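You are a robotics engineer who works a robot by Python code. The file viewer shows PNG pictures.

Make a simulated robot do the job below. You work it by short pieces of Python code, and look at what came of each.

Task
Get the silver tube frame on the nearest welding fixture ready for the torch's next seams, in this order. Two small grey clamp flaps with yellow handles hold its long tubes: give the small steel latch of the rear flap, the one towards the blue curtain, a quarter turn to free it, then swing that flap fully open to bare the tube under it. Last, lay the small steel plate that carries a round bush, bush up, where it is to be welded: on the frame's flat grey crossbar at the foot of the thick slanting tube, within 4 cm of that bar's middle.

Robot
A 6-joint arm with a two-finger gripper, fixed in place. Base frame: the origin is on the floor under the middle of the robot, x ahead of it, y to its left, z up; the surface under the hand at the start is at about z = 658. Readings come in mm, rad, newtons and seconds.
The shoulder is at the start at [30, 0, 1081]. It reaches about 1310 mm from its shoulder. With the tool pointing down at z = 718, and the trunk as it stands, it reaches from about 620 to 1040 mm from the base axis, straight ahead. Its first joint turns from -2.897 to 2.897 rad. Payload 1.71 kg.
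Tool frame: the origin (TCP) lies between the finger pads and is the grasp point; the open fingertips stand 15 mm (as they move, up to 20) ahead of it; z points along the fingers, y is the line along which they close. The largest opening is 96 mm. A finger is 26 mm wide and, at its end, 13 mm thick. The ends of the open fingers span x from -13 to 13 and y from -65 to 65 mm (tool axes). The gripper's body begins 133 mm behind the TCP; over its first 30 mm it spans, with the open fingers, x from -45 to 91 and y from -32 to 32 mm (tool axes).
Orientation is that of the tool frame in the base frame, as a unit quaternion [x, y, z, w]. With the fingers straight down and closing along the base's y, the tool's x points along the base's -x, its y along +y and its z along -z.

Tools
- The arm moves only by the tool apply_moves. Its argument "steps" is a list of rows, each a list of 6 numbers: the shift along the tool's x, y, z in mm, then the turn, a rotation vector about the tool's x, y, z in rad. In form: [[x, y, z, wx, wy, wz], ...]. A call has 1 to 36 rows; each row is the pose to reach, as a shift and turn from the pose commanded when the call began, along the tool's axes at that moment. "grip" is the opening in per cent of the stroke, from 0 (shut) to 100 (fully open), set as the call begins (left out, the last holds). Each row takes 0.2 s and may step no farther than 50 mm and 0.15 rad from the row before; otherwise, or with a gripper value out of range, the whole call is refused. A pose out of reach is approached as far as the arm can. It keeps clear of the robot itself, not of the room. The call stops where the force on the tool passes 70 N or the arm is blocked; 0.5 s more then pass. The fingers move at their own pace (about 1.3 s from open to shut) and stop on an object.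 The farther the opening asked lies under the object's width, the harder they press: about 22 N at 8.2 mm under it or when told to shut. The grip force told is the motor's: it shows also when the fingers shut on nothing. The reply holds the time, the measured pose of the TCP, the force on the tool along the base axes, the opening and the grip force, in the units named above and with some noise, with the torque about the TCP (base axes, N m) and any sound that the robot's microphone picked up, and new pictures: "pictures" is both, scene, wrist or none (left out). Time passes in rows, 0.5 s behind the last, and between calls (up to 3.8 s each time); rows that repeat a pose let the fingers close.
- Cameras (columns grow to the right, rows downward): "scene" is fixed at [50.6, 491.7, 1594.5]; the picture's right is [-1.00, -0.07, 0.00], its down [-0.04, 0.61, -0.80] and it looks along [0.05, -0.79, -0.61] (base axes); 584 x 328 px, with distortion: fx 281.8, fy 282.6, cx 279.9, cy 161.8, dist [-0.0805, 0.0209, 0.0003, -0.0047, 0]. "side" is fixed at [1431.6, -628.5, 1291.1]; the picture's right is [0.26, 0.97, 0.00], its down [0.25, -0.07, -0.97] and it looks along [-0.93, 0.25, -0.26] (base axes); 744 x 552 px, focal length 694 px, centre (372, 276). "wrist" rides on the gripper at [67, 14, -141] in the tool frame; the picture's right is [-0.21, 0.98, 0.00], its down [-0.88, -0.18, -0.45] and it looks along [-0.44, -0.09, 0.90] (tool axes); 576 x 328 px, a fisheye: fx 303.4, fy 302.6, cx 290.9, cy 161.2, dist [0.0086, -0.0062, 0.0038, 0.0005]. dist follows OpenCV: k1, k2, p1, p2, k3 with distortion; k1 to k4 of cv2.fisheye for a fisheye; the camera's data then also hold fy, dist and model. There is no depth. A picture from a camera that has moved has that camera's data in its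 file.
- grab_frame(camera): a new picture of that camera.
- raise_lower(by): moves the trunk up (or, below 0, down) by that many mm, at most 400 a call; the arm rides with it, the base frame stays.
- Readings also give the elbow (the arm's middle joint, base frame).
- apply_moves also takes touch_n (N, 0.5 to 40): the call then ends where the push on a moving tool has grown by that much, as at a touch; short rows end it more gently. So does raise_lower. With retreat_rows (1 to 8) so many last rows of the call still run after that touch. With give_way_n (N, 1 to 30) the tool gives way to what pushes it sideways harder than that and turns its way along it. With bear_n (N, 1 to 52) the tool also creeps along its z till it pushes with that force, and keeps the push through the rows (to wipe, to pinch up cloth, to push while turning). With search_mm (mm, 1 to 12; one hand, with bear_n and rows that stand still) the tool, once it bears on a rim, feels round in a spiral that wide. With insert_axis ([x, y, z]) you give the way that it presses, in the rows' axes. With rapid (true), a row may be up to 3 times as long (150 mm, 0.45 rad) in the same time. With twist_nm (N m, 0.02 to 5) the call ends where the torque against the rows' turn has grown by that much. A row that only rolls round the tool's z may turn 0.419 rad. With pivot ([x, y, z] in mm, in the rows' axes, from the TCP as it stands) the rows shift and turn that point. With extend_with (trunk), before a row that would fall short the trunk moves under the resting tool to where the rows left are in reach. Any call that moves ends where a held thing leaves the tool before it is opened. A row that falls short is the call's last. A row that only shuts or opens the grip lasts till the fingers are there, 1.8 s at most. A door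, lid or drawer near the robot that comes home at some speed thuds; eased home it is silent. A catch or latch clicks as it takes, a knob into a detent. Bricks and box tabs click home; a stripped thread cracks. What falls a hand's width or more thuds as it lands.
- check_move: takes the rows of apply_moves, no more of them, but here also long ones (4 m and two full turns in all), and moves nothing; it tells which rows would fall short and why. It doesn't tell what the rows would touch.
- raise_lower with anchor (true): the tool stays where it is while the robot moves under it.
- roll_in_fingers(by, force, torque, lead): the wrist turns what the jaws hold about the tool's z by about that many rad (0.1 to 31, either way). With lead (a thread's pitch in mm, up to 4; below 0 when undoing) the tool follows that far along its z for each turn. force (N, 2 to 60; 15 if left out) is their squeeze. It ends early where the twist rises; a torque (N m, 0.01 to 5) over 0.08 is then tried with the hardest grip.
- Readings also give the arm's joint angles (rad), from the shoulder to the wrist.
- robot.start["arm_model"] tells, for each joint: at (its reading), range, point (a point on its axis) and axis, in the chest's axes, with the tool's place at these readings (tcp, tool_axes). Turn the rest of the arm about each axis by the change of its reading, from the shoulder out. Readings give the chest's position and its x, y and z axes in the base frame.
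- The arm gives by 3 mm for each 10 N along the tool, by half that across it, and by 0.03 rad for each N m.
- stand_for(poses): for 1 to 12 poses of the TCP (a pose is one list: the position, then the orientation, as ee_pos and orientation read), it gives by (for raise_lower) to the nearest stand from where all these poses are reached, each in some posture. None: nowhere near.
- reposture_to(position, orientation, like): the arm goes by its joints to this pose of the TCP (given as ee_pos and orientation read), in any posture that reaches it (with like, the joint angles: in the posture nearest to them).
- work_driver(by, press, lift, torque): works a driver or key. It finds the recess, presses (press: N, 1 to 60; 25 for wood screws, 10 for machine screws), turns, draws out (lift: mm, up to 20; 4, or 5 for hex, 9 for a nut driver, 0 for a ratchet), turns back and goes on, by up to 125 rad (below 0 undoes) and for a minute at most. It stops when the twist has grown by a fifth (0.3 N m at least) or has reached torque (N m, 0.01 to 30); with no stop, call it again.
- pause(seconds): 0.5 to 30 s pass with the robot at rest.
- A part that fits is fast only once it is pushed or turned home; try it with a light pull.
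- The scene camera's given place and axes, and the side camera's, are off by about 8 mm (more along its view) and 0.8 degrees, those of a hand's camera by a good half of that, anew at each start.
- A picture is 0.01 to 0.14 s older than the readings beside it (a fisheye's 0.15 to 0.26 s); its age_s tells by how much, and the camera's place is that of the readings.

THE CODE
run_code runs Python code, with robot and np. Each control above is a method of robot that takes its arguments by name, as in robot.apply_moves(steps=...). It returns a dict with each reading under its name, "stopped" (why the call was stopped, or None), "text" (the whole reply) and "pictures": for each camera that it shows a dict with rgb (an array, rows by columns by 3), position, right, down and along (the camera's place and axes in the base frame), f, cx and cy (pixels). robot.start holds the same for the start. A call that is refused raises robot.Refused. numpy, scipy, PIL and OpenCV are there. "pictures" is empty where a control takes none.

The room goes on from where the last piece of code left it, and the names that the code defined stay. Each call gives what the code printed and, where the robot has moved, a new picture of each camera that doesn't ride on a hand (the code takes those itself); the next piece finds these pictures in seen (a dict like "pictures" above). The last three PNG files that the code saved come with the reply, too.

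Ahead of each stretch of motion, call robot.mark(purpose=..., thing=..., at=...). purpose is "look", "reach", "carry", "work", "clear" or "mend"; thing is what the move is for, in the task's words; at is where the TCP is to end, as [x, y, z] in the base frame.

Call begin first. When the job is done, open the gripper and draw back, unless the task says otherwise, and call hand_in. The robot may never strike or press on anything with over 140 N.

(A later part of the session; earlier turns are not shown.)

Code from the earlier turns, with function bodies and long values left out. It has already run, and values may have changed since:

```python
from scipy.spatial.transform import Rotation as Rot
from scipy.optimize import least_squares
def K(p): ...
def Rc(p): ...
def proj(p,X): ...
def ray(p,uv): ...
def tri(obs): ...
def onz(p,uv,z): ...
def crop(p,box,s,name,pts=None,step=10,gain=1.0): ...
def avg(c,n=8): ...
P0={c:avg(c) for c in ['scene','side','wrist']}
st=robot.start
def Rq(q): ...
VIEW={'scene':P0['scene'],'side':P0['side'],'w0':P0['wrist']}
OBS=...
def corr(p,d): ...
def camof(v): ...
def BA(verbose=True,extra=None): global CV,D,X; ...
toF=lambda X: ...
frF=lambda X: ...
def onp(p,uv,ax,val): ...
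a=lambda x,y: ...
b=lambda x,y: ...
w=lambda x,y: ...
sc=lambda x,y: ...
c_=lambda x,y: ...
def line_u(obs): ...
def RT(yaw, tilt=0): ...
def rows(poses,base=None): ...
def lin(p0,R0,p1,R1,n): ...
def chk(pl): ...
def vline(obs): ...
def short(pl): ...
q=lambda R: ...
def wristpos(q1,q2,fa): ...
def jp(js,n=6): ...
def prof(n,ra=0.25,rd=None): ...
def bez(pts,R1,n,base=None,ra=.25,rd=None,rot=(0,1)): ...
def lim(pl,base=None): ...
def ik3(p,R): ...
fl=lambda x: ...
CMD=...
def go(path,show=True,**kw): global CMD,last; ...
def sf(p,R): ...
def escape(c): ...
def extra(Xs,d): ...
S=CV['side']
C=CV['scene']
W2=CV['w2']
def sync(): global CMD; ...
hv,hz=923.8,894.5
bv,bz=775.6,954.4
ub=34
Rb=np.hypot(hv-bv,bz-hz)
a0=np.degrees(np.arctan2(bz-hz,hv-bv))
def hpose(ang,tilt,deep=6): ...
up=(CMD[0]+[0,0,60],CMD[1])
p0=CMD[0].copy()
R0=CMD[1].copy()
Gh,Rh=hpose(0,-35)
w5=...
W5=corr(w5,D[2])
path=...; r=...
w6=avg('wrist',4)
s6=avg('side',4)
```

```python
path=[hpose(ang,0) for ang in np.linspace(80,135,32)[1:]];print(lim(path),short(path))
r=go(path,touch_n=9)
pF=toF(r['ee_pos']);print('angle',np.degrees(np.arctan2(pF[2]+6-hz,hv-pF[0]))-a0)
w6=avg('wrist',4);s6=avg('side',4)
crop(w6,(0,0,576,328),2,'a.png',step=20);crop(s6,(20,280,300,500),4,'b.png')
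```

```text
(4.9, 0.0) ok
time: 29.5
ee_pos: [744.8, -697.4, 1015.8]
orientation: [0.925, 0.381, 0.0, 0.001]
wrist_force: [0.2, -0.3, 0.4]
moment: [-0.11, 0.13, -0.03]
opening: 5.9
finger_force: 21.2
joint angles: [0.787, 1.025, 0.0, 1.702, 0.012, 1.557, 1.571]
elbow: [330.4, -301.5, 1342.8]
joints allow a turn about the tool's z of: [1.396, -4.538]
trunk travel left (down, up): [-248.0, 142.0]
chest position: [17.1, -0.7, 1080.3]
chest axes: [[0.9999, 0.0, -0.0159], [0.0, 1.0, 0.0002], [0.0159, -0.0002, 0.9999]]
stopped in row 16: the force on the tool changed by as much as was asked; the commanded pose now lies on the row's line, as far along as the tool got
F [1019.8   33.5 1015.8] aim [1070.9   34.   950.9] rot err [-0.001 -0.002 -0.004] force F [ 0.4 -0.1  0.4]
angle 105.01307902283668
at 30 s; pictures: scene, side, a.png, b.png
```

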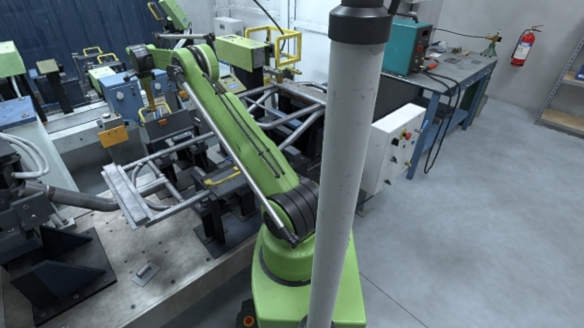

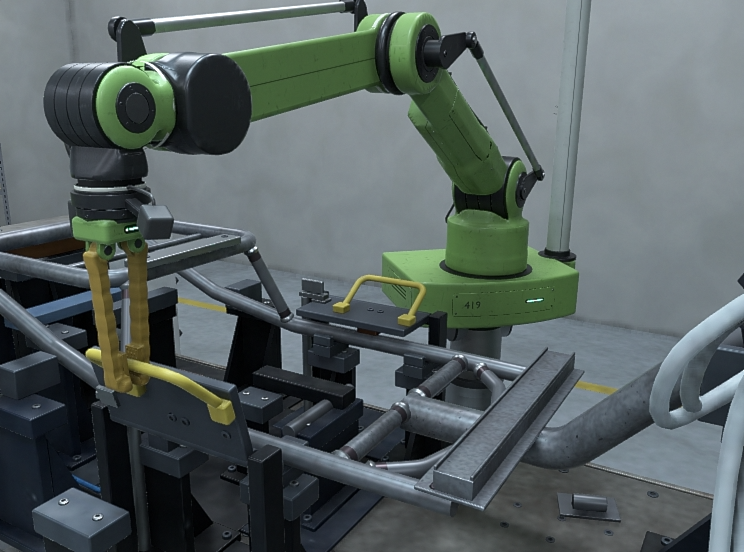

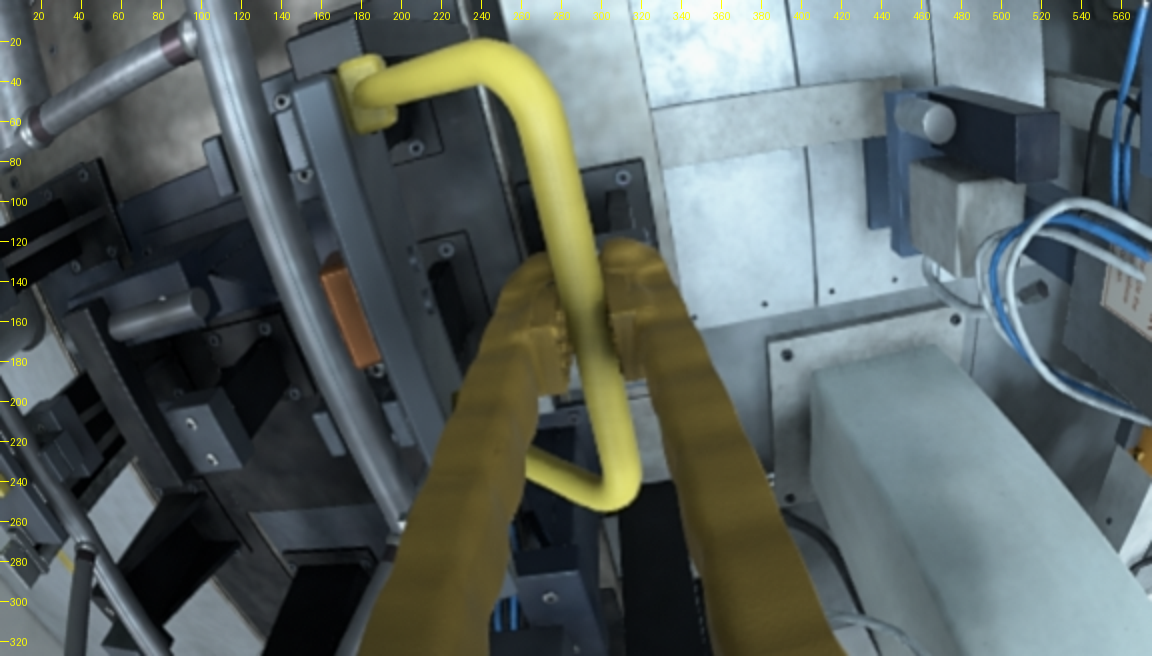

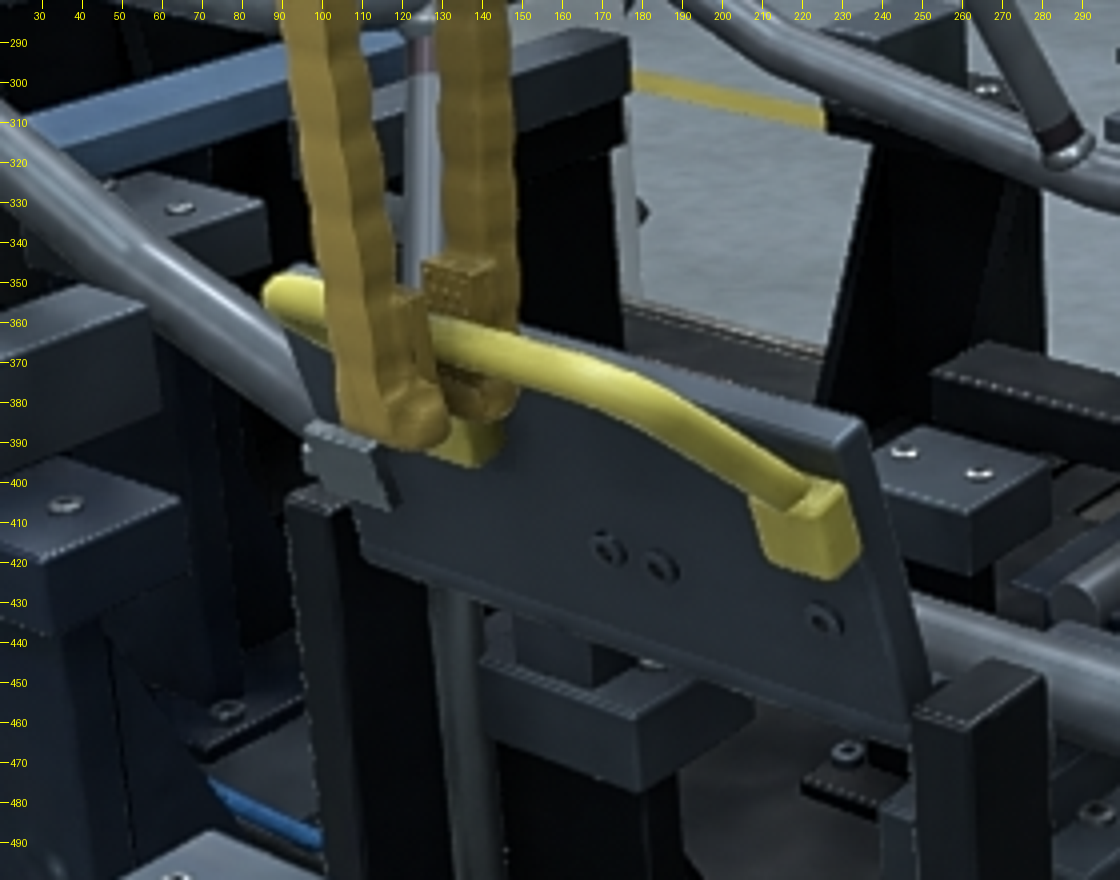

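```python
d_=lambda x,y:(20+x/4-.5,280+y/4-.5)
e_=lambda x,y:(60+x/4-.5,230+y/4-.5)
def rotp(P,ang,h):
    P=toF(P);R=Rot.from_rotvec([0,np.radians(ang),0]).as_matrix();c=np.array([h[0],0,h[1]]);return frF(R@(P-c)+c)
cornerB=frF([826,108.5,904.6])
o1=[(X['rs1'],d_(606,550)),(X['rs2'],d_(660,568)),(X['rs3'],d_(822,622)),(cornerB,d_(832,441))]
o2=[(X['rs1'],e_(486,710)),(X['rs2'],e_(537,727)),(X['rs3'],e_(701,778)),(cornerB,e_(783,566)),(X['rc1'],e_(220,428))]
f=lambda x:np.r_[np.ravel([proj(S,rotp(P,x[0],x[2:]))[0]-uv for P,uv in o1]),np.ravel([proj(S,rotp(P,x[1],x[2:]))[0]-uv for P,uv in o2])]
s=least_squares(f,[105,80,hv,hz]);print(s.x,s.fun.round(1))
g=lambda x,y:(400+x/6-.5,330+y/6-.5)
for nm,o in {'lip far -u':[(S,g(884,104)),(C,sc(399,745))],'lip far +u':[(S,g(1047,134)),(C,sc(326,783))],'lip near -u':[(S,g(208,817)),(C,sc(164,366))],'lip near +u':[(S,g(436,882)),(C,sc(89,393))]}.items():
    x,e=tri(o);print(nm,toF(x),e)
for nm,uv in {'lipA':g(210,817),'lipB':g(431,881),'faceA':g(200,843),'faceB':g(438,911),'botB':g(433,1022)}.items(): print(nm,onp(S,uv,0,859))
pc=(X['pl1']+X['pl3'])/2;ax=X['pl2']-X['pl1'];print('plate',toF(pc),toF(ax),np.linalg.norm(ax),np.linalg.norm(X['pl3']-X['pl2']),np.degrees(np.arctan2(toF(ax)[1],toF(ax)[0])))
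h_=lambda x,y:(100+x/10-.5,220+y/10-.5)
for o in [[(S,g(1040,1030)),(C,h_(487,465))],[(S,g(1243,1045)),(C,h_(390,558))]]:
    x,e=tri(o);print('bush end',toF(x),e)
print('thick tube',[ (onp(S,uv,0,659)) for uv in [(555,448),(600,422),(650,392),(720,345)]])
crop(P0['scene'],(0,120,200,328),6,'a.png',gain=1.3)
```

```text
[103.6765839   79.40265513 924.56402271 894.17063035] [-0.1 -0.2 -1.1 -1.3 -0.2 -0.4  1.7  2.  -0.1 -0.1 -0.2 -1.3 -0.3 -0.3
 -0.2  1.9  0.5 -0.7]
lip far -u [457.9 295.7 908.8] [array([0.9, 0.4]), array([ 0.3, -0.3])]
lip far +u [455.6 333.5 908.8] [array([-0.9, -0.3]), array([-0.4,  0.3])]
lip near -u [857.3 293.4 908.6] [array([ 0., -0.]), array([-0.,  0.])]
lip near +u [857.8 335.9 909.5] [array([0.1, 0.1]), array([ 0., -0.])]
lipA [859.  294.6 909.8]
lipB [859.  335.4 910.2]
faceA [859.  292.9 904.3]
faceB [859.  336.9 905. ]
botB [859.  337.1 883.9]
plate [453.3 376.3 660.1] [-31.   81.    0.9] 86.69499583512842 57.98140657198627 110.94265054998827
bush end [469.1 357.2 669.9] [array([0.2, 0.1]), array([ 0.1, -0.1])]
bush end [451.9 402.  671.8] [array([-1.4, -0.4]), array([-0.6,  0.4])]
thick tube [array([659. , 368. , 855.7]), array([659. , 418.2, 904.6]), array([659. , 469. , 955.6]), array([ 659. ,  532.1, 1025.2])]
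at 30 s; pictures: a.png
```

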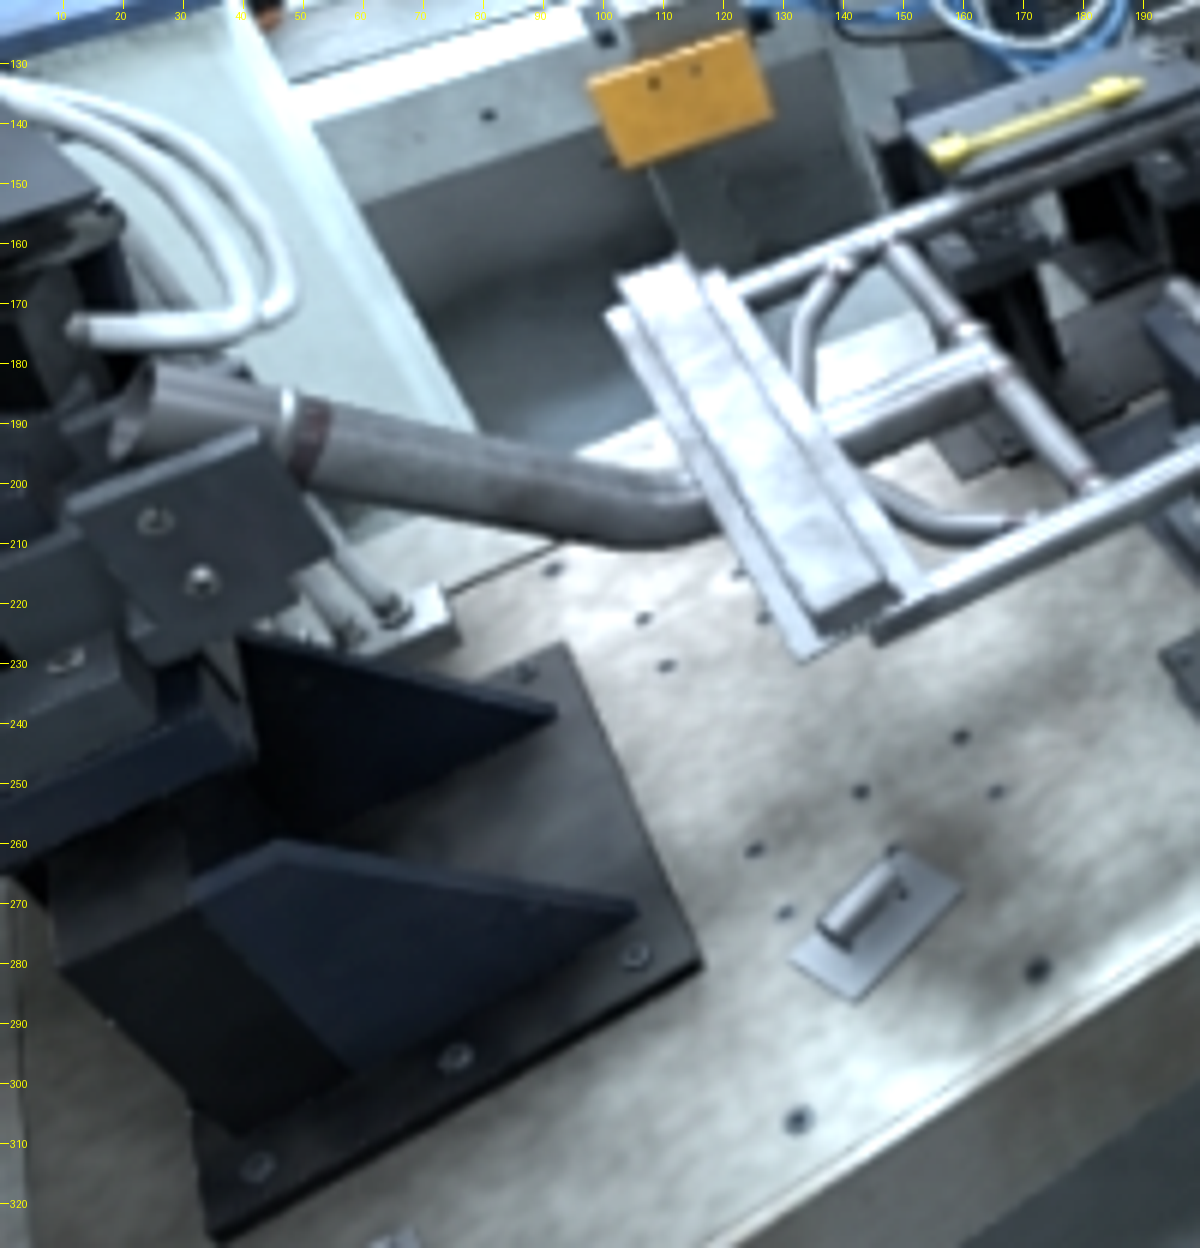

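```python
sync()
def RL(yaw,lean):
    # lean the wrist towards the tool's +x
    return RT(yaw)@Rot.from_rotvec([0,-np.radians(lean),0]).as_matrix()
Rg=RL(111,20);print(toF(-Rg[:,2]*253))
Gp=frF([460.5,380,683])
up=(CMD[0]+[0,0,70],CMD[1])
for lean in (15,20,25,30):
    Rr=RL(111,lean)
    for z in (800,760,720,700,683):
        print(lean,z,robot.check_move(steps=rows([up,(frF([440,420,1000]),Rr),(frF([460.5,380,z]),Rr)]))['text'][:190])
print('base plate',toF(onz(C,(116.5,279),670)),toF(onz(C,(93.5,226.5),670)),'gusset',toF(onz(C,(105.5,270),675)))
gv=toF(onz(C,(105.5,270),675))[0]
print([onp(C,uv,0,gv) for uv in [(46,259),(31,268)]])
print([onp(C,uv,0,610) for uv in [(42,191),(55,211),(11,204)]])
print('near tube',line_u([(S,(440,352)),(S,(510,370)),(C,(170,210)),(C,(200,196))]))
```

```text
[-31.   80.8 237.7]
15 800 every row is in reach
15 760 every row is in reach
15 720 every row is in reach
15 700 would fall short: row 3 (row 3: joint 3 at its end (1 is at the shoulder); short by 5.0 mm and 0.0 rad; the last pose is in reach with the trunk moved by -50.0 mm; with extend_with the robot
15 683 would fall short: row 3 (row 3: joint 3 at its end (1 is at the shoulder); short by 21.0 mm and 0.0 rad; the last pose is in reach with the trunk moved by -50.0 mm; with extend_with the robo
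20 800 every row is in reach
20 760 every row is in reach
20 720 every row is in reach
20 700 every row is in reach
20 683 would fall short: row 3 (row 3: joint 3 at its end (1 is at the shoulder); short by 16.0 mm and 0.0 rad; the last pose is in reach with the trunk moved by -50.0 mm; with extend_with the robo
25 800 every row is in reach
25 760 every row is in reach
25 720 every row is in reach
25 700 every row is in reach
25 683 would fall short: row 3 (row 3: joint 3 at its end (1 is at the shoulder); short by 12.0 mm and 0.0 rad; the last pose is in reach with the trunk moved by -50.0 mm; with extend_with the robo
30 800 every row is in reach
30 760 every row is in reach
30 720 every row is in reach
30 700 every row is in reach
30 683 would fall short: row 3 (row 3: joint 3 at its end (1 is at the shoulder); short by 11.0 mm and 0.0 rad; the last pose is in reach with the trunk moved by -50.0 mm; with extend_with the robo
base plate [490.8 467.5 670. ] [816.1 468.7 670. ] gusset [551.3 487.6 675. ]
[array([551.3, 604.3, 849.9]), array([551.3, 647.9, 843.5])]
[array([ 610. ,  521.3, 1047.2]), array([610. , 522.1, 963. ]), array([ 610. ,  600.5, 1044. ])]
near tube (array([472.7, 868.2]), array([-2.4,  2.4,  1.9, -1.9]))
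at 30 s; pictures: scene, side
```

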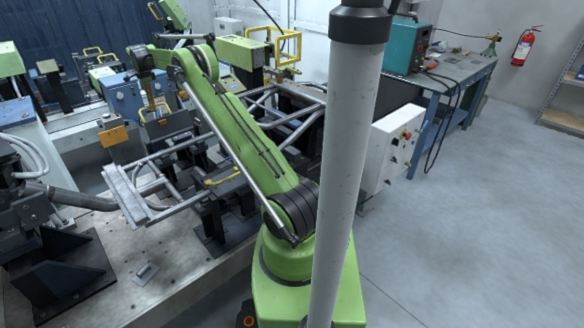

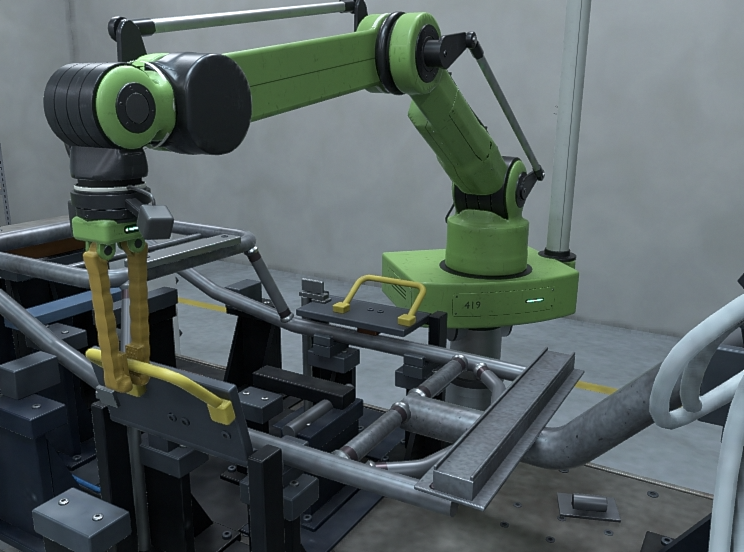

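```python
Rg=RL(111,23)
p0=CMD[0].copy();R0=CMD[1].copy()
Hp=frF([445,420,840])
pre=[(p0,R0)]*3+[(p0+[0,0,z],R0) for z in (5,18,38)]
path2=bez([p0+[0,0,170],frF([600,290,1130]),frF([420,440,1130]),frF([440,430,980]),Hp],Rg,21,base=pre[-1],rot=(.1,.8),ra=.06,rd=.25)
print(lim(pre+path2),short(pre+path2));print(np.array([toF(p) for p,_ in pre+path2]))
if short(pre+path2)=='ok' and lim(pre+path2)[0]<=50:
    robot.mark(purpose='reach',thing='small steel plate with the round bush',at=fl(Gp.round()))
    r=go(pre+path2,grip=46)
    w7=avg('wrist',6);s7=avg('side',6)
    crop(w7,(0,0,576,328),3,'a.png',step=20);crop(s7,(440,130,744,550),3,'b.png',step=20)
```

```text
(48.8, 0.042) ok
[[1019.8   33.5 1015.8]
 [1019.8   33.5 1015.8]
 [1019.8   33.5 1015.8]
 [1019.8   33.5 1020.8]
 [1019.8   33.5 1033.8]
 [1019.8   33.5 1053.8]
 [1012.7   37.9 1078.6]
 [ 979.1   58.8 1105.7]
 [ 939.5   83.8 1119.3]
 [ 898.9  109.7 1126.9]
 [ 858.1  136.  1130.9]
 [ 817.3  162.7 1132.4]
 [ 776.6  189.5 1131.9]
 [ 736.   216.5 1129.5]
 [ 695.7  243.7 1125.3]
 [ 655.8  270.9 1119.1]
 [ 616.3  298.2 1110.5]
 [ 577.5  325.4 1098.8]
 [ 540.   352.1 1082.9]
 [ 504.8  377.6 1060.9]
 [ 474.6  400.  1030. ]
 [ 453.9  415.7  989.1]
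 [ 444.7  422.6  943.2]
 [ 443.   423.4  901.2]
 [ 443.9  421.9  868.2]
 [ 444.7  420.5  847.2]
 [ 445.   420.   840. ]]
time: 35.9
ee_pos: [607.3, -18.7, 842.4]
orientation: [0.819, 0.538, -0.166, 0.108]
wrist_force: [-0.6, 0.0, -0.3]
moment: [-0.04, 0.04, 0.0]
opening: 44.1
finger_force: 0.1
joint angles: [-0.117, 0.607, 0.0, 2.648, -0.349, 1.754, 2.066]
elbow: [313.0, 33.2, 1487.8]
joints allow a turn about the tool's z of: [0.873, -5.061]
trunk travel left (down, up): [-248.0, 142.0]
chest position: [17.1, -0.5, 1080.3]
chest axes: [[0.9999, 0.0, -0.0159], [0.0, 1.0, 0.0], [0.0159, 0.0, 0.9999]]
F [442.6 416.2 842.4] aim [445. 420. 840.] rot err [0.002 0.003 0.01 ] force F [-0.4 -0.4 -0.3]
at 36 s; pictures: scene, side, a.png, b.png
```

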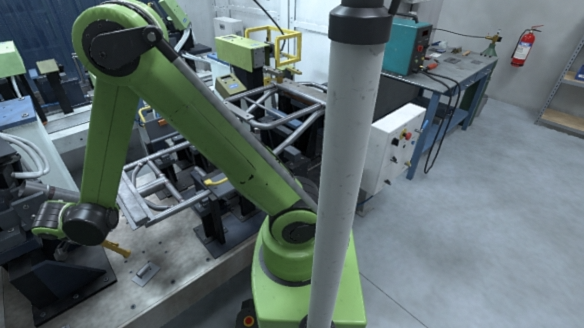

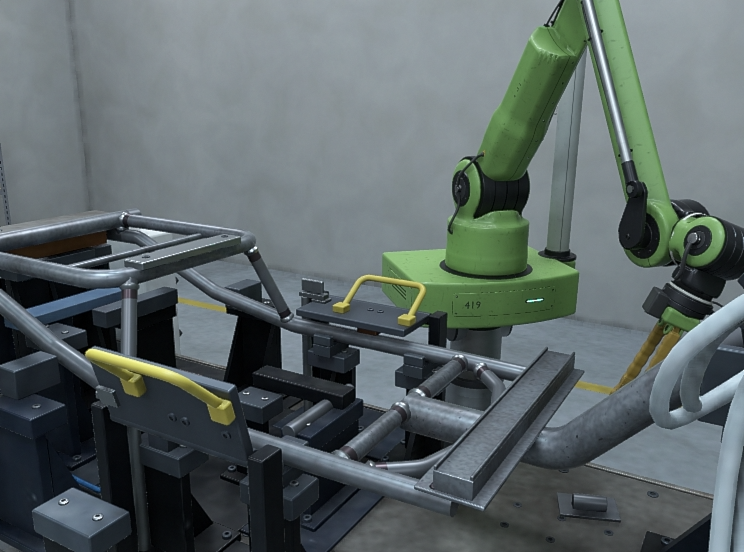

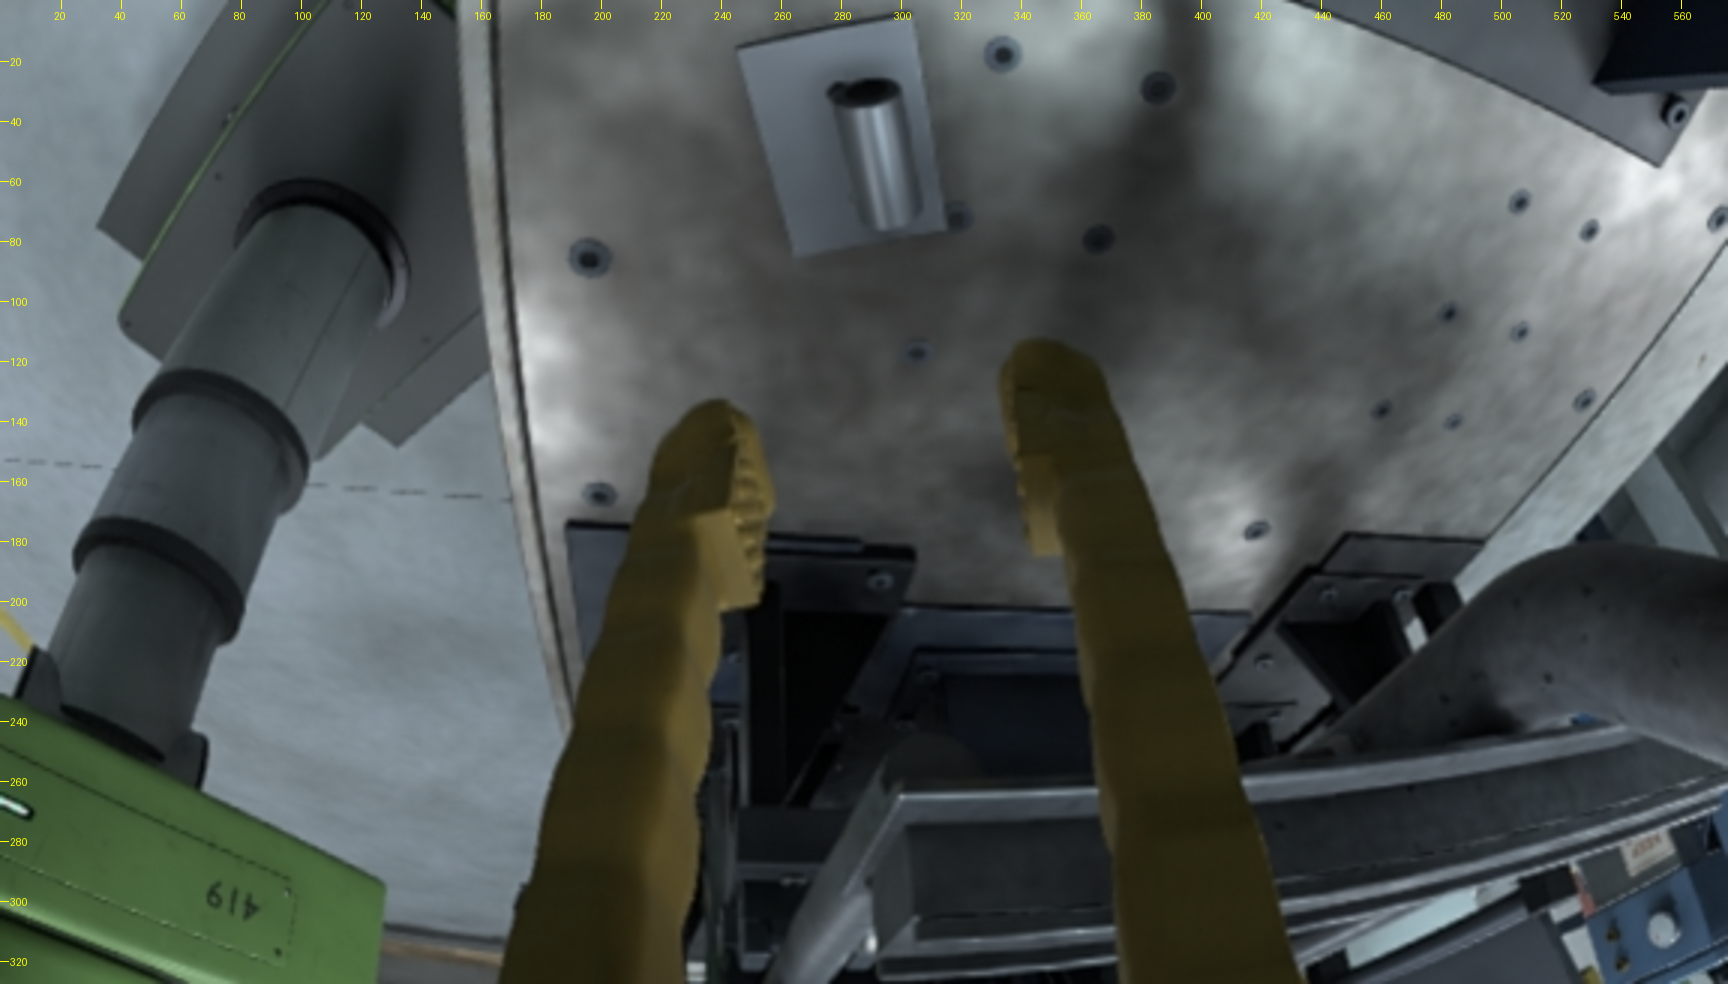

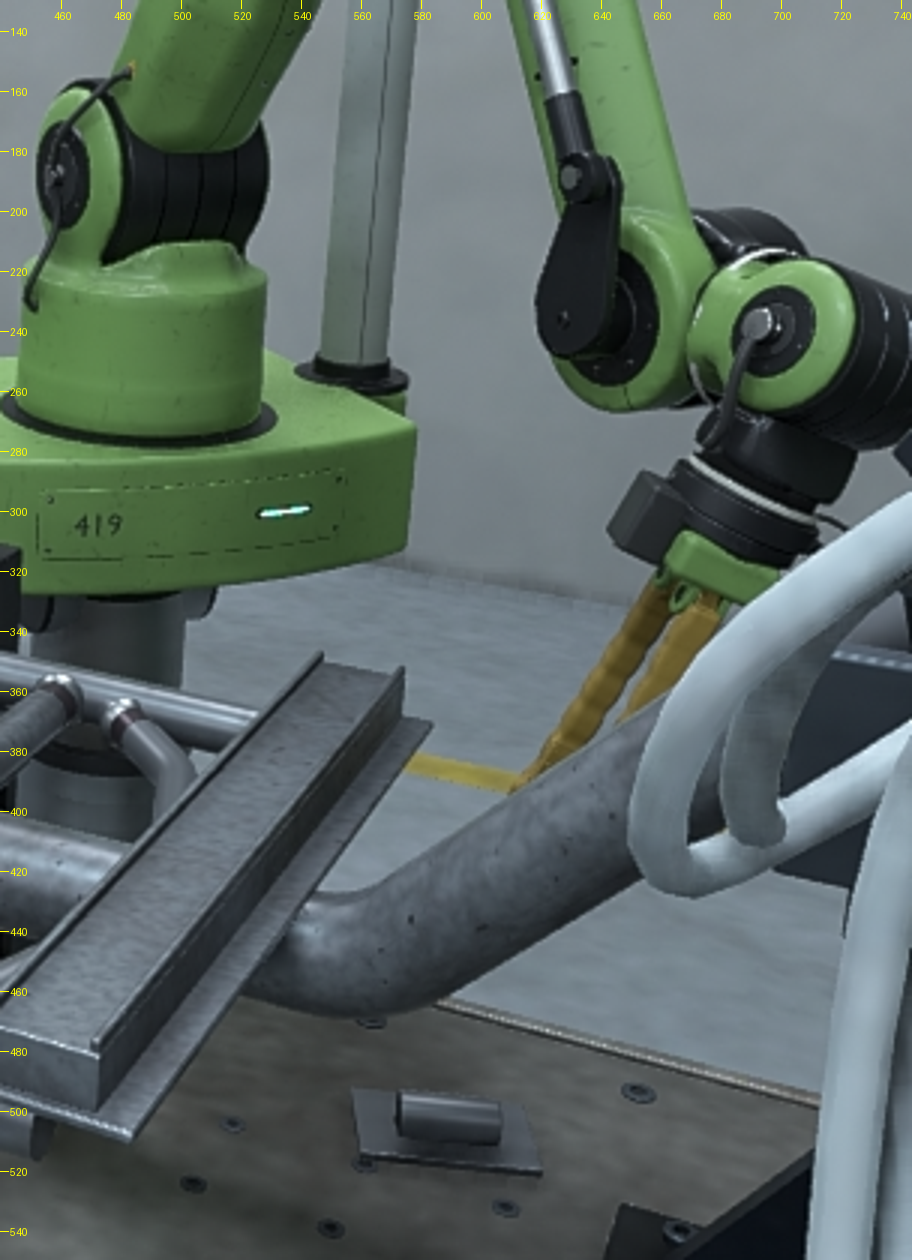

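```python
sync()
crop(w7,(230,0,350,100),10,'a.png',step=5,gain=1.4)
crop(s7,(545,480,635,535),14,'b.png',step=5,gain=1.6)
VIEW['w7']=w7
k_=lambda x,y:(x/3-.5,y/3-.5)
for n,uv in {'T1':k_(590,258),'T0':k_(599,494),'t3':k_(917,352),'t5':k_(1002,54),'pl1':k_(796,257),'pl2':k_(737,48),'cb1':k_(898,797)}.items(): OBS[n]['w7']=uv
OBS['pl3']['w7']=k_(912,13)
OBS['pl4']={'w7':k_(947,229),'side':g(961,1106)}
OBS['t6']={'w7':k_(1098,239),'side':(549.8,538.6),'scene':h_(435,320)}
BA(verbose=False,extra=extra)
S=CV['side'];C=CV['scene'];W7=CV['w7']
for n in ['T0','T1','t3','t5','t6','pl1','pl2','pl3','pl4','cb1','cb2','cb3','fin2']: print(n,toF(X[n]),{v:list((proj(CV[v],X[n])[0]-uv).round(1)) for v,uv in OBS[n].items()})
wc=CMD[0]-CMD[1][:,2]*253; fdir=np.array([np.cos(.117),np.sin(.117),0]);cc=wc-100*fdir
d=ray(S,(626.5,235.5));t=((cc-S['position'])@fdir)/(d@fdir);print('wrist',toF(wc),'carrier',toF(cc),'crank face',toF(S['position']+t*d))
```

```text
36.7101361693524
[[-3.3198  0.9561 -9.1222 -0.0171 -0.0015 -0.0047]
 [-5.9019 -1.3878  2.4674  0.0071 -0.0067  0.0072]
 [-1.2821  2.7197 -0.6467  0.0048  0.0043  0.0011]]
T0 [359.7 175.3 652.4] {'w0': [-0.2, 0.4], 'scene': [-0.4, 0.2], 'w7': [-0.3, 0.4]}
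T1 [361.  319.6 652.5] {'side': [0.0, -0.4], 'w0': [-0.5, 0.1], 'scene': [-0.2, -0.0], 'w7': [-0.1, -0.1]}
t3 [500.  283.4 651.7] {'side': [0.3, 0.0], 'scene': [0.2, 0.2], 'w7': [0.1, 0.3]}
t5 [499.9 423.7 652.9] {'side': [-0.2, -0.4], 'scene': [0.3, 0.1], 'w7': [0.2, -0.3]}
t6 [559.9 353.3 651.8] {'w7': [0.0, 0.1], 'side': [0.1, 0.0], 'scene': [0.1, 0.2]}
pl1 [441.6 330.1 656.4] {'side': [-0.2, 0.0], 'scene': [0.3, 0.1], 'w0': [0.6, 0.0], 'w7': [0.1, -0.0]}
pl2 [410.7 412.9 656.8] {'side': [0.7, 0.6], 'scene': [-0.0, -0.0], 'w0': [0.4, -0.2], 'w7': [0.0, 0.7]}
pl3 [465.4 434.2 657. ] {'side': [-0.1, -0.0], 'scene': [-0.0, -0.1], 'w7': [-0.0, -0.1]}
pl4 [496.8 350.1 655.6] {'w7': [0.0, -0.1], 'side': [-0.1, -0.0]}
cb1 [455.1 357.1 880.1] {'side': [-0.1, 0.2], 'scene': [-0.3, 0.3], 'w7': [-0.0, 0.1]}
cb2 [867.2 355.7 880.5] {'side': [-0.0, -0.0], 'scene': [-0.1, 0.1]}
cb3 [866.1 277.  880.7] {'side': [-0.0, 0.1], 'scene': [-0.1, -0.2], 'w0': [0.1, -0.2]}
fin2 [ 885.8 -139.4  941. ] {'w2': [0.2, 0.1], 'side': [0.3, 0.1]}
wrist [ 406.9  507.7 1075.5] carrier [ 344.9  429.2 1075.5] crank face [ 397.3  387.9 1081.4]
at 36 s; pictures: a.png, b.png
```

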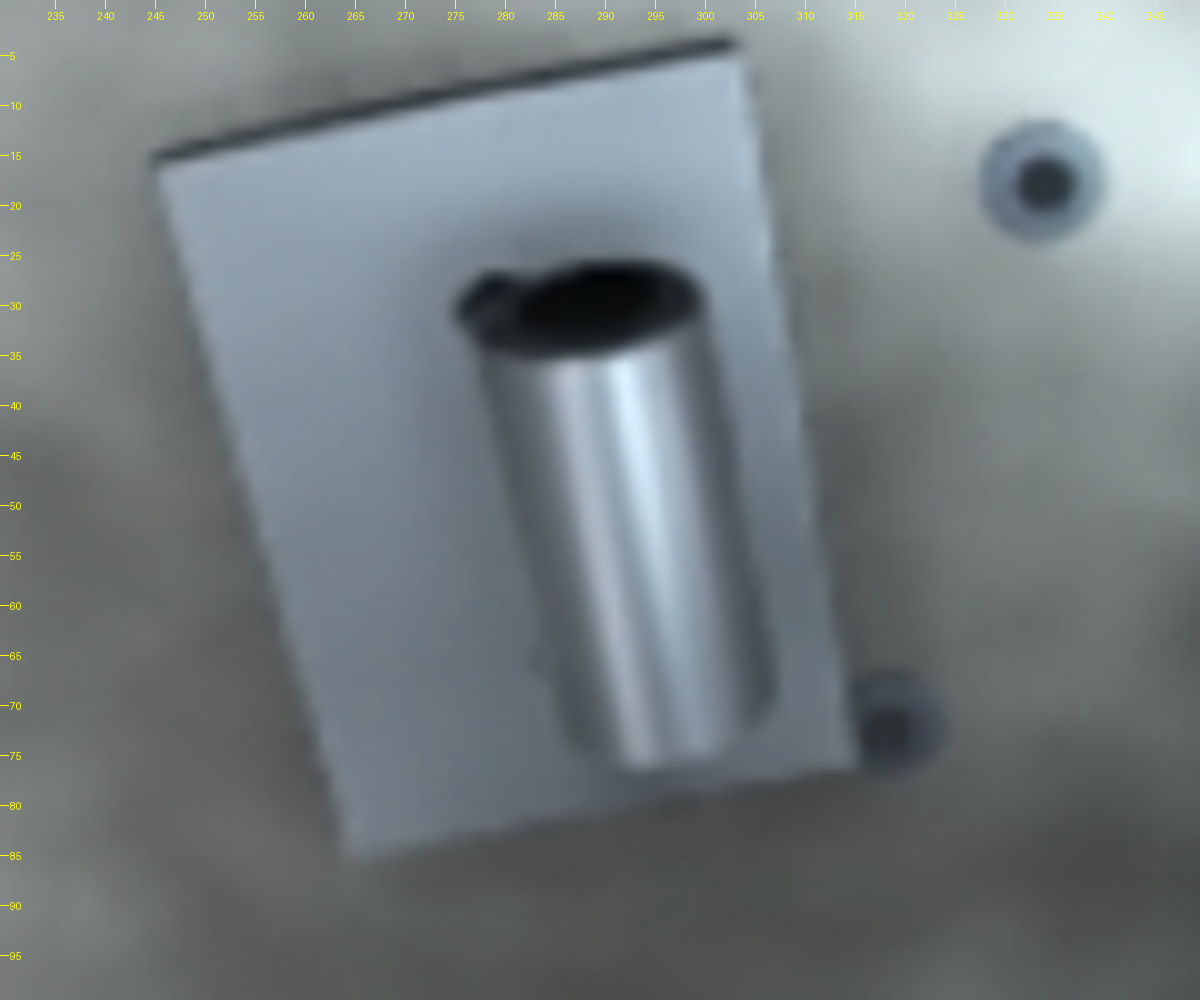

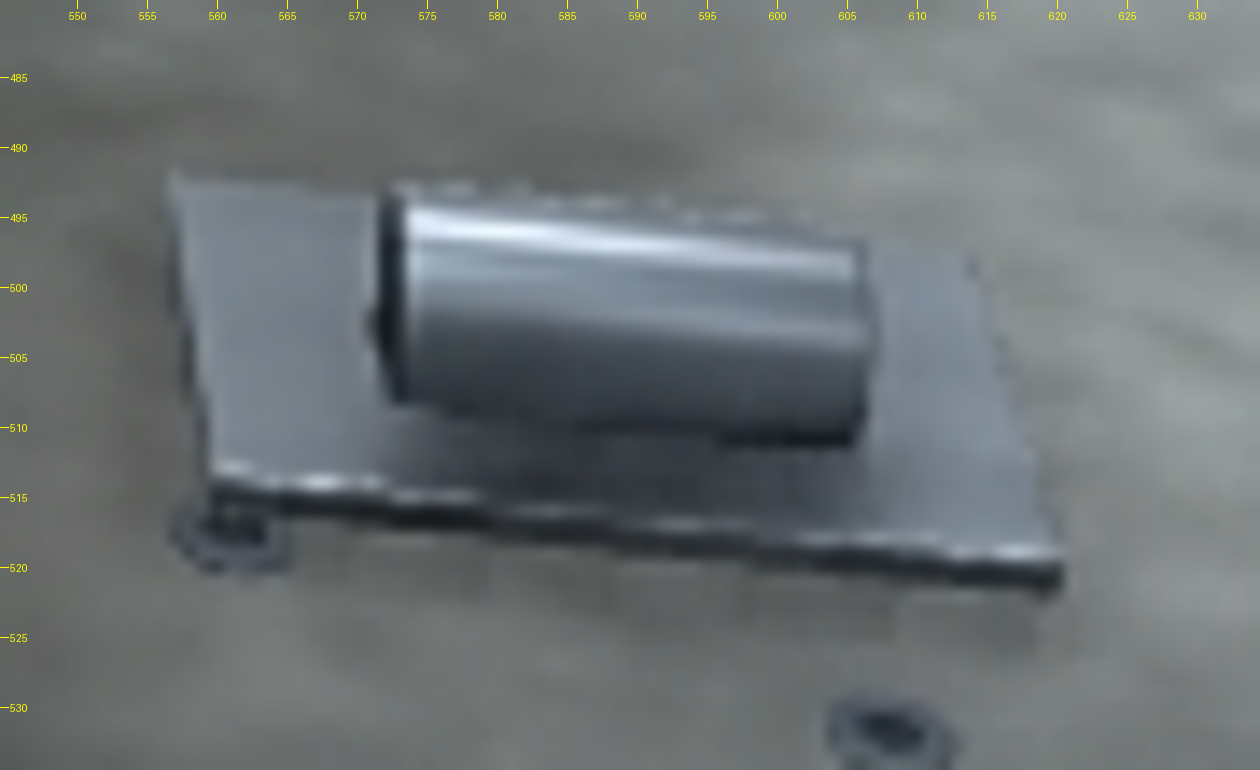

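```python
e1,r1=tri([(W7,(288.7,30.3)),(S,(606.2,504))]);e2,r2=tri([(W7,(296.7,71.3)),(S,(572.5,500.8))]);print(toF(e1),r1,toF(e2),r2)
for z in (667,670,673):
    b1,b2=onp(W7,(288.7,30.3),2,z),onp(W7,(296.7,71.3),2,z);print(z,(b1+b2)/2,np.degrees(np.arctan2(*(b1-b2)[[1,0]])),np.linalg.norm(onp(W7,(280.5,52),2,z)-onp(W7,(303.8,48.5),2,z)))
def intool(cam,uv,pose,ax,val):
    d=pose[1].T@ray(cam,uv);o=pose[1].T@(cam['position']-pose[0]);return (o+d*(val-o[ax])/d[ax]).round(1)
for uv in [(641.5,307),(652,286.5),(648,314),(660,289.5),(657,317)]: print(uv,intool(S,uv,CMD,1,-18),intool(S,uv,CMD,1,18))
ps0=[np.array(st['ee_pos']),Rq(st['orientation'])]
for uv in [(329,18),(348,18),(328,42),(347.5,42)]: print(intool(S,uv,ps0,0,-55))
```

```text
[454.6 409.2 669.5] [array([ 0.2, -0.9]), array([-0.6, -0.4])] [471.9 361.8 668.9] [array([ 0.2, -0.6]), array([-0.4, -0.4])]
667 [463.55 383.5  667.  ] 110.12916954550928 24.223129442745424
670 [463.05 385.05 670.  ] 110.11106458672465 24.001874926763488
673 [462.5 386.6 673. ] 110.20186754656228 23.68564966387877
(641.5, 307) [ -41.1  -18.  -135.1] [ -53.6   18.  -141.7]
(652, 286.5) [ -43.1  -18.  -168.7] [ -55.6   18.  -174.2]
(648, 314) [ -27.7  -18.  -129.6] [ -40.7   18.  -136.5]
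(660, 289.5) [ -31.   -18.  -169.6] [ -43.9   18.  -175. ]
(657, 317) [ -14.2  -18.  -131.1] [ -27.7   18.  -137.9]
[ -55.   -18.4 -169.9]
[ -55.    11.8 -170.9]
[ -55.   -20.2 -134.6]
[ -55.    11.1 -135.4]
at 36 s; pictures: none, as the robot has not moved
```

```python
Rg=RL(110.1,23);Gp=frF([461.9,389,679])
robot.mark(purpose='reach',thing='small steel plate with the round bush',at=fl(Gp.round()))
last=robot.raise_lower(by=-65);print(last['text']);sync()
path=bez([frF([461.9,389,730]),Gp+[0,0,12]],Rg,8,ra=.3,rd=.45);print(lim(path),short(path+[(Gp-[0,0,8],Rg)]))
if not last['stopped'] and short(path)=='ok':
    r=go(path)
w8=avg('wrist',4);s8=avg('side',4)
crop(w8,(170,30,420,250),5,'a.png',gain=1.3);crop(s8,(520,330,744,550),5,'b.png',gain=1.3)
```

```text
time: 37.3
ee_pos: [606.3, -19.5, 777.6]
orientation: [0.819, 0.538, -0.166, 0.108]
wrist_force: [0.2, -0.2, 0.3]
moment: [0.03, 0.02, -0.01]
opening: 44.1
finger_force: 0.0
joint angles: [-0.115, 0.607, 0.0, 2.646, -0.347, 1.754, 2.066]
elbow: [310.7, 35.0, 1427.2]
trunk travel left (down, up): [-183.0, 207.0]
chest position: [16.3, 1.2, 1015.5]
chest axes: [[0.9999, 0.0, -0.0158], [0.0, 1.0, 0.0], [0.0158, 0.0, 0.9999]]
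(16.1, 0.004) ok
time: 39.1
ee_pos: [603.5, -52.3, 691.4]
orientation: [0.826, 0.526, -0.17, 0.108]
wrist_force: [0.1, -0.2, -0.3]
moment: [0.0, 0.0, 0.0]
opening: 44.1
finger_force: 0.2
joint angles: [-0.065, 0.785, 0.0, 2.813, -0.361, 1.747, 2.042]
elbow: [381.9, 22.9, 1368.7]
joints allow a turn about the tool's z of: [0.873, -5.061]
trunk travel left (down, up): [-183.0, 207.0]
chest position: [16.4, 1.2, 1015.5]
chest axes: [[0.9999, 0.0, -0.0159], [0.0, 1.0, 0.0], [0.0159, 0.0, 0.9999]]
F [463.7 389.8 691.4] aim [461.9 389.  691. ] rot err [-0.004 -0.001 -0.002] force F [ 0.2 -0.1 -0.3]
at 39 s; pictures: scene, side, a.png, b.png
```

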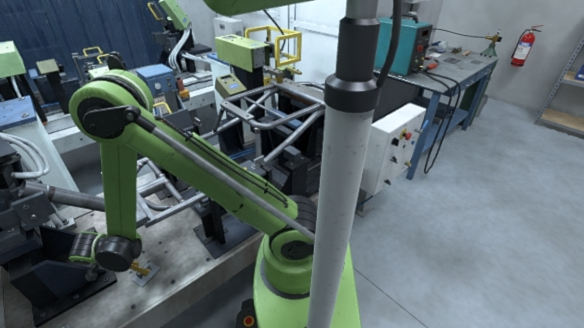

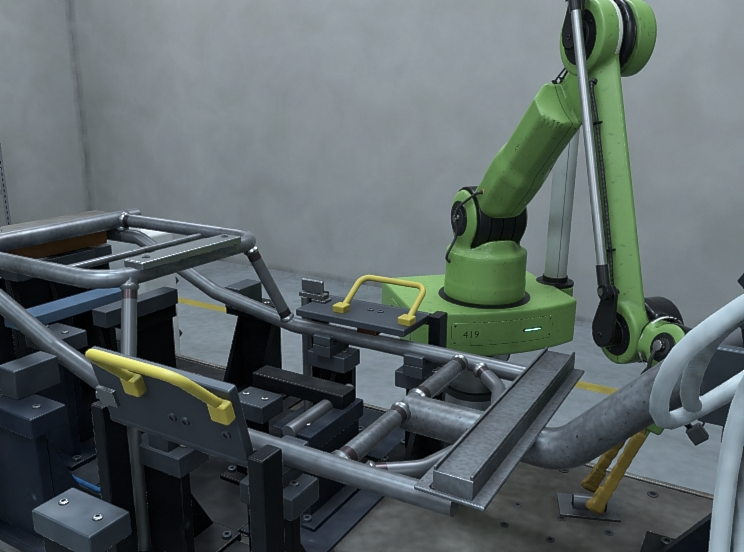

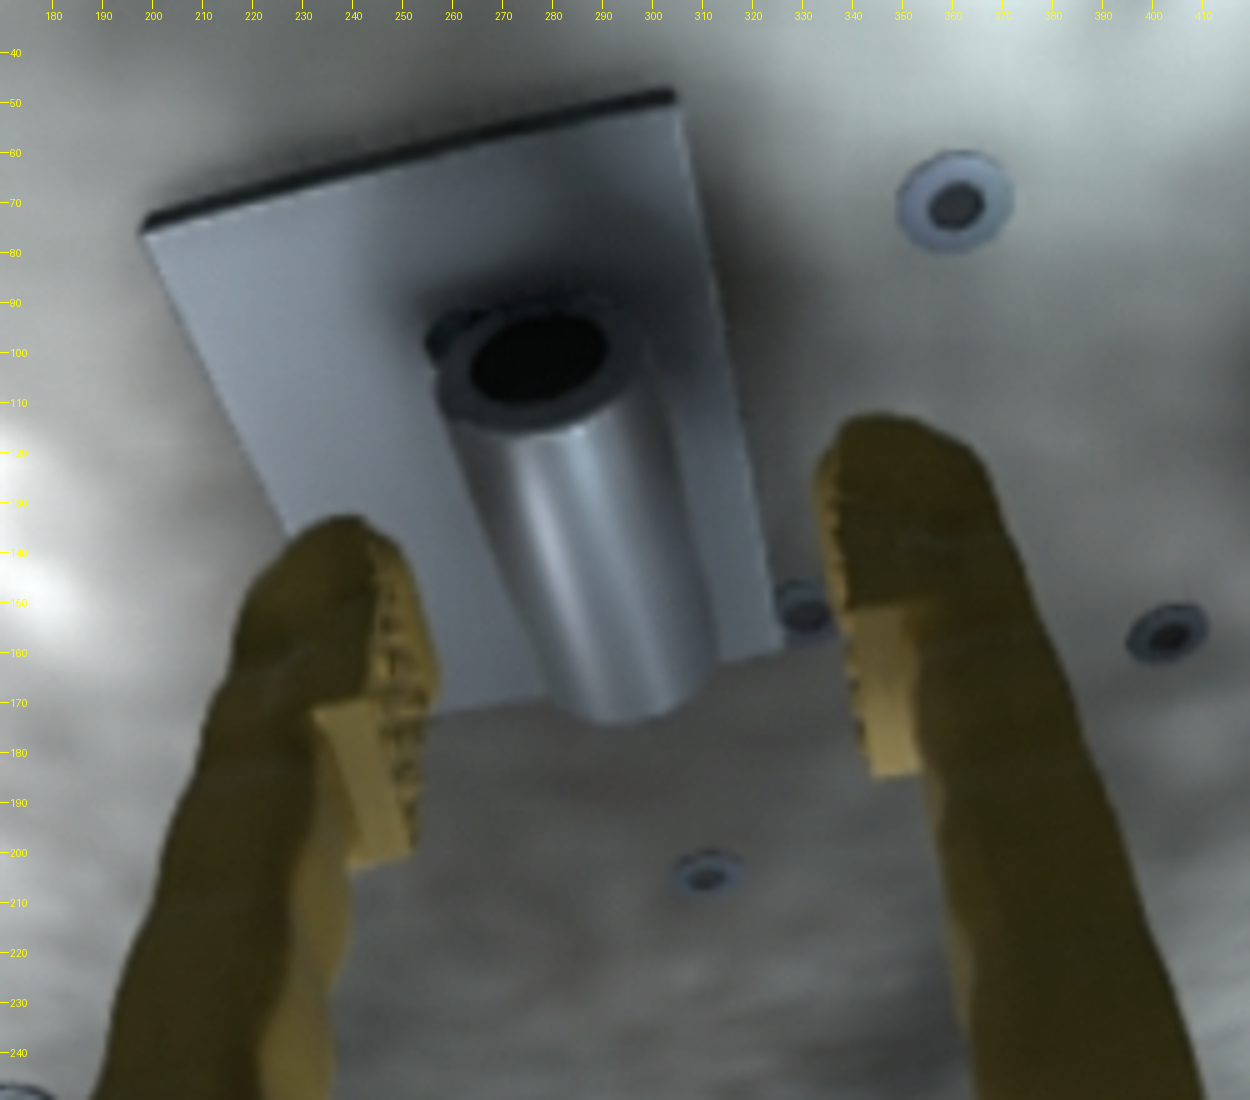

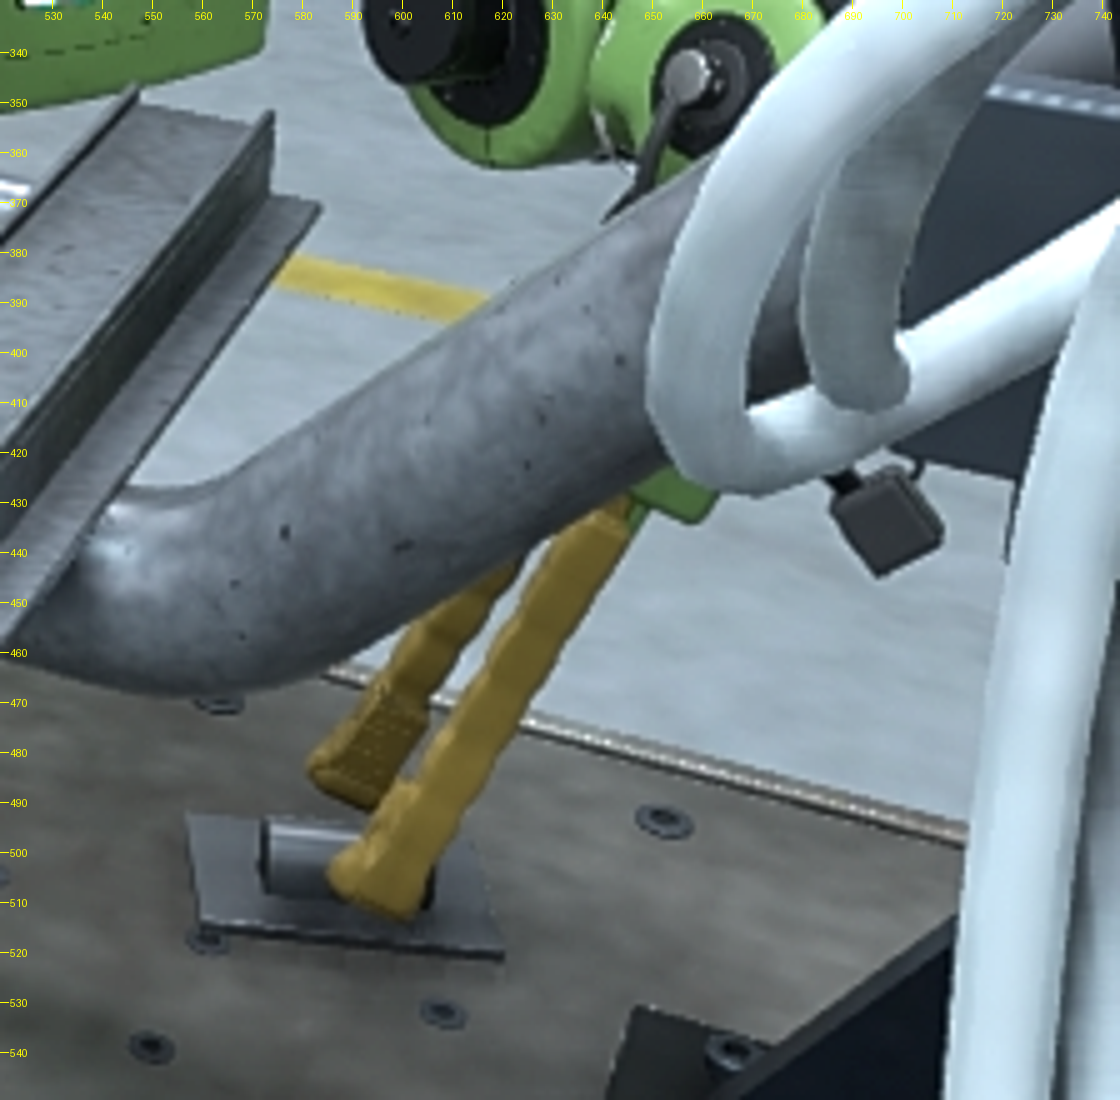

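```python
sync()
W8=corr(w8,D[2])
for nm,a7,a8 in [('pl2',(244.7,16),(197.5,76.3)),('pl3',(303.6,4.5),(305,50.5)),('bush',(288.5,30),(277.3,101)),('t5',(334,17.9),(360.6,70.3)),('t6',k_(1098,239),(402.8,156.3)),('t3',k_(917,352),(311,204.5))]:
    x,e=tri([(W7,a7),(W8,a8)]);print(nm,toF(x),e)
    if nm in OBS: x,e=tri([(S,OBS[nm]['side']),(W8,a8)]);print('   side',toF(x),e)
p,R=CMD
print(proj(S,[p+R@[sx*11,sy*29,14] for sy in (1,-1) for sx in (1,-1)]))
print(proj(W8,[p+R@[0,0,0],p+R@[0,0,12]]),proj(W8,[frF([463.2,385.3,669.3]),e1,e2]))
for uv in [(277.3,101),(294.5,161)]: print(onp(W8,uv,2,670))
```

```text
pl2 [410.5 416.8 666.5] [array([0.1, 0.1]), array([-0.3, -0.2])]
   side [409.  411.  656.8] [array([-0.3, -0.3]), array([ 0.3, -1.1])]
pl3 [462.6 437.4 669.7] [array([-0.8, -0.1]), array([1.7, 0. ])]
   side [464.5 432.8 657.3] [array([-0.9, -0.8]), array([ 0.9, -3. ])]
bush [452.3 412.2 678.2] [array([-0.7, -0.2]), array([1.5, 0.3])]
t5 [497.7 424.7 659. ] [array([-1. ,  0.4]), array([ 1.9, -0.7])]
   side [499.4 422.5 652.9] [array([-1. , -0.9]), array([ 0.9, -2.8])]
t6 [555.9 356.2 657.8] [array([-0.9,  0.4]), array([ 1.5, -0.5])]
   side [559.1 351.9 652.5] [array([-0.7, -0.9]), array([ 0.7, -1.8])]
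t3 [497.2 289.2 658.2] [array([-0.5, -0. ]), array([0.8, 0. ])]
   side [499.2 282.1 652.2] [array([-0.3, -0.8]), array([ 0.5, -1.2])]
[[597.43061813 511.33266491]
 [584.10616259 504.85216531]
 [592.46978966 490.1280594 ]
 [579.81439684 483.99029188]]
[[296.5502095  152.72318572]
 [296.27540596 143.61113889]] [[290.92881827 129.74664949]
 [281.70838072  96.03466781]
 [298.59411678 156.70457895]]
[452.7 406.1 670. ]
[469.6 358.7 670. ]
at 39 s; pictures: none, as the robot has not moved
```

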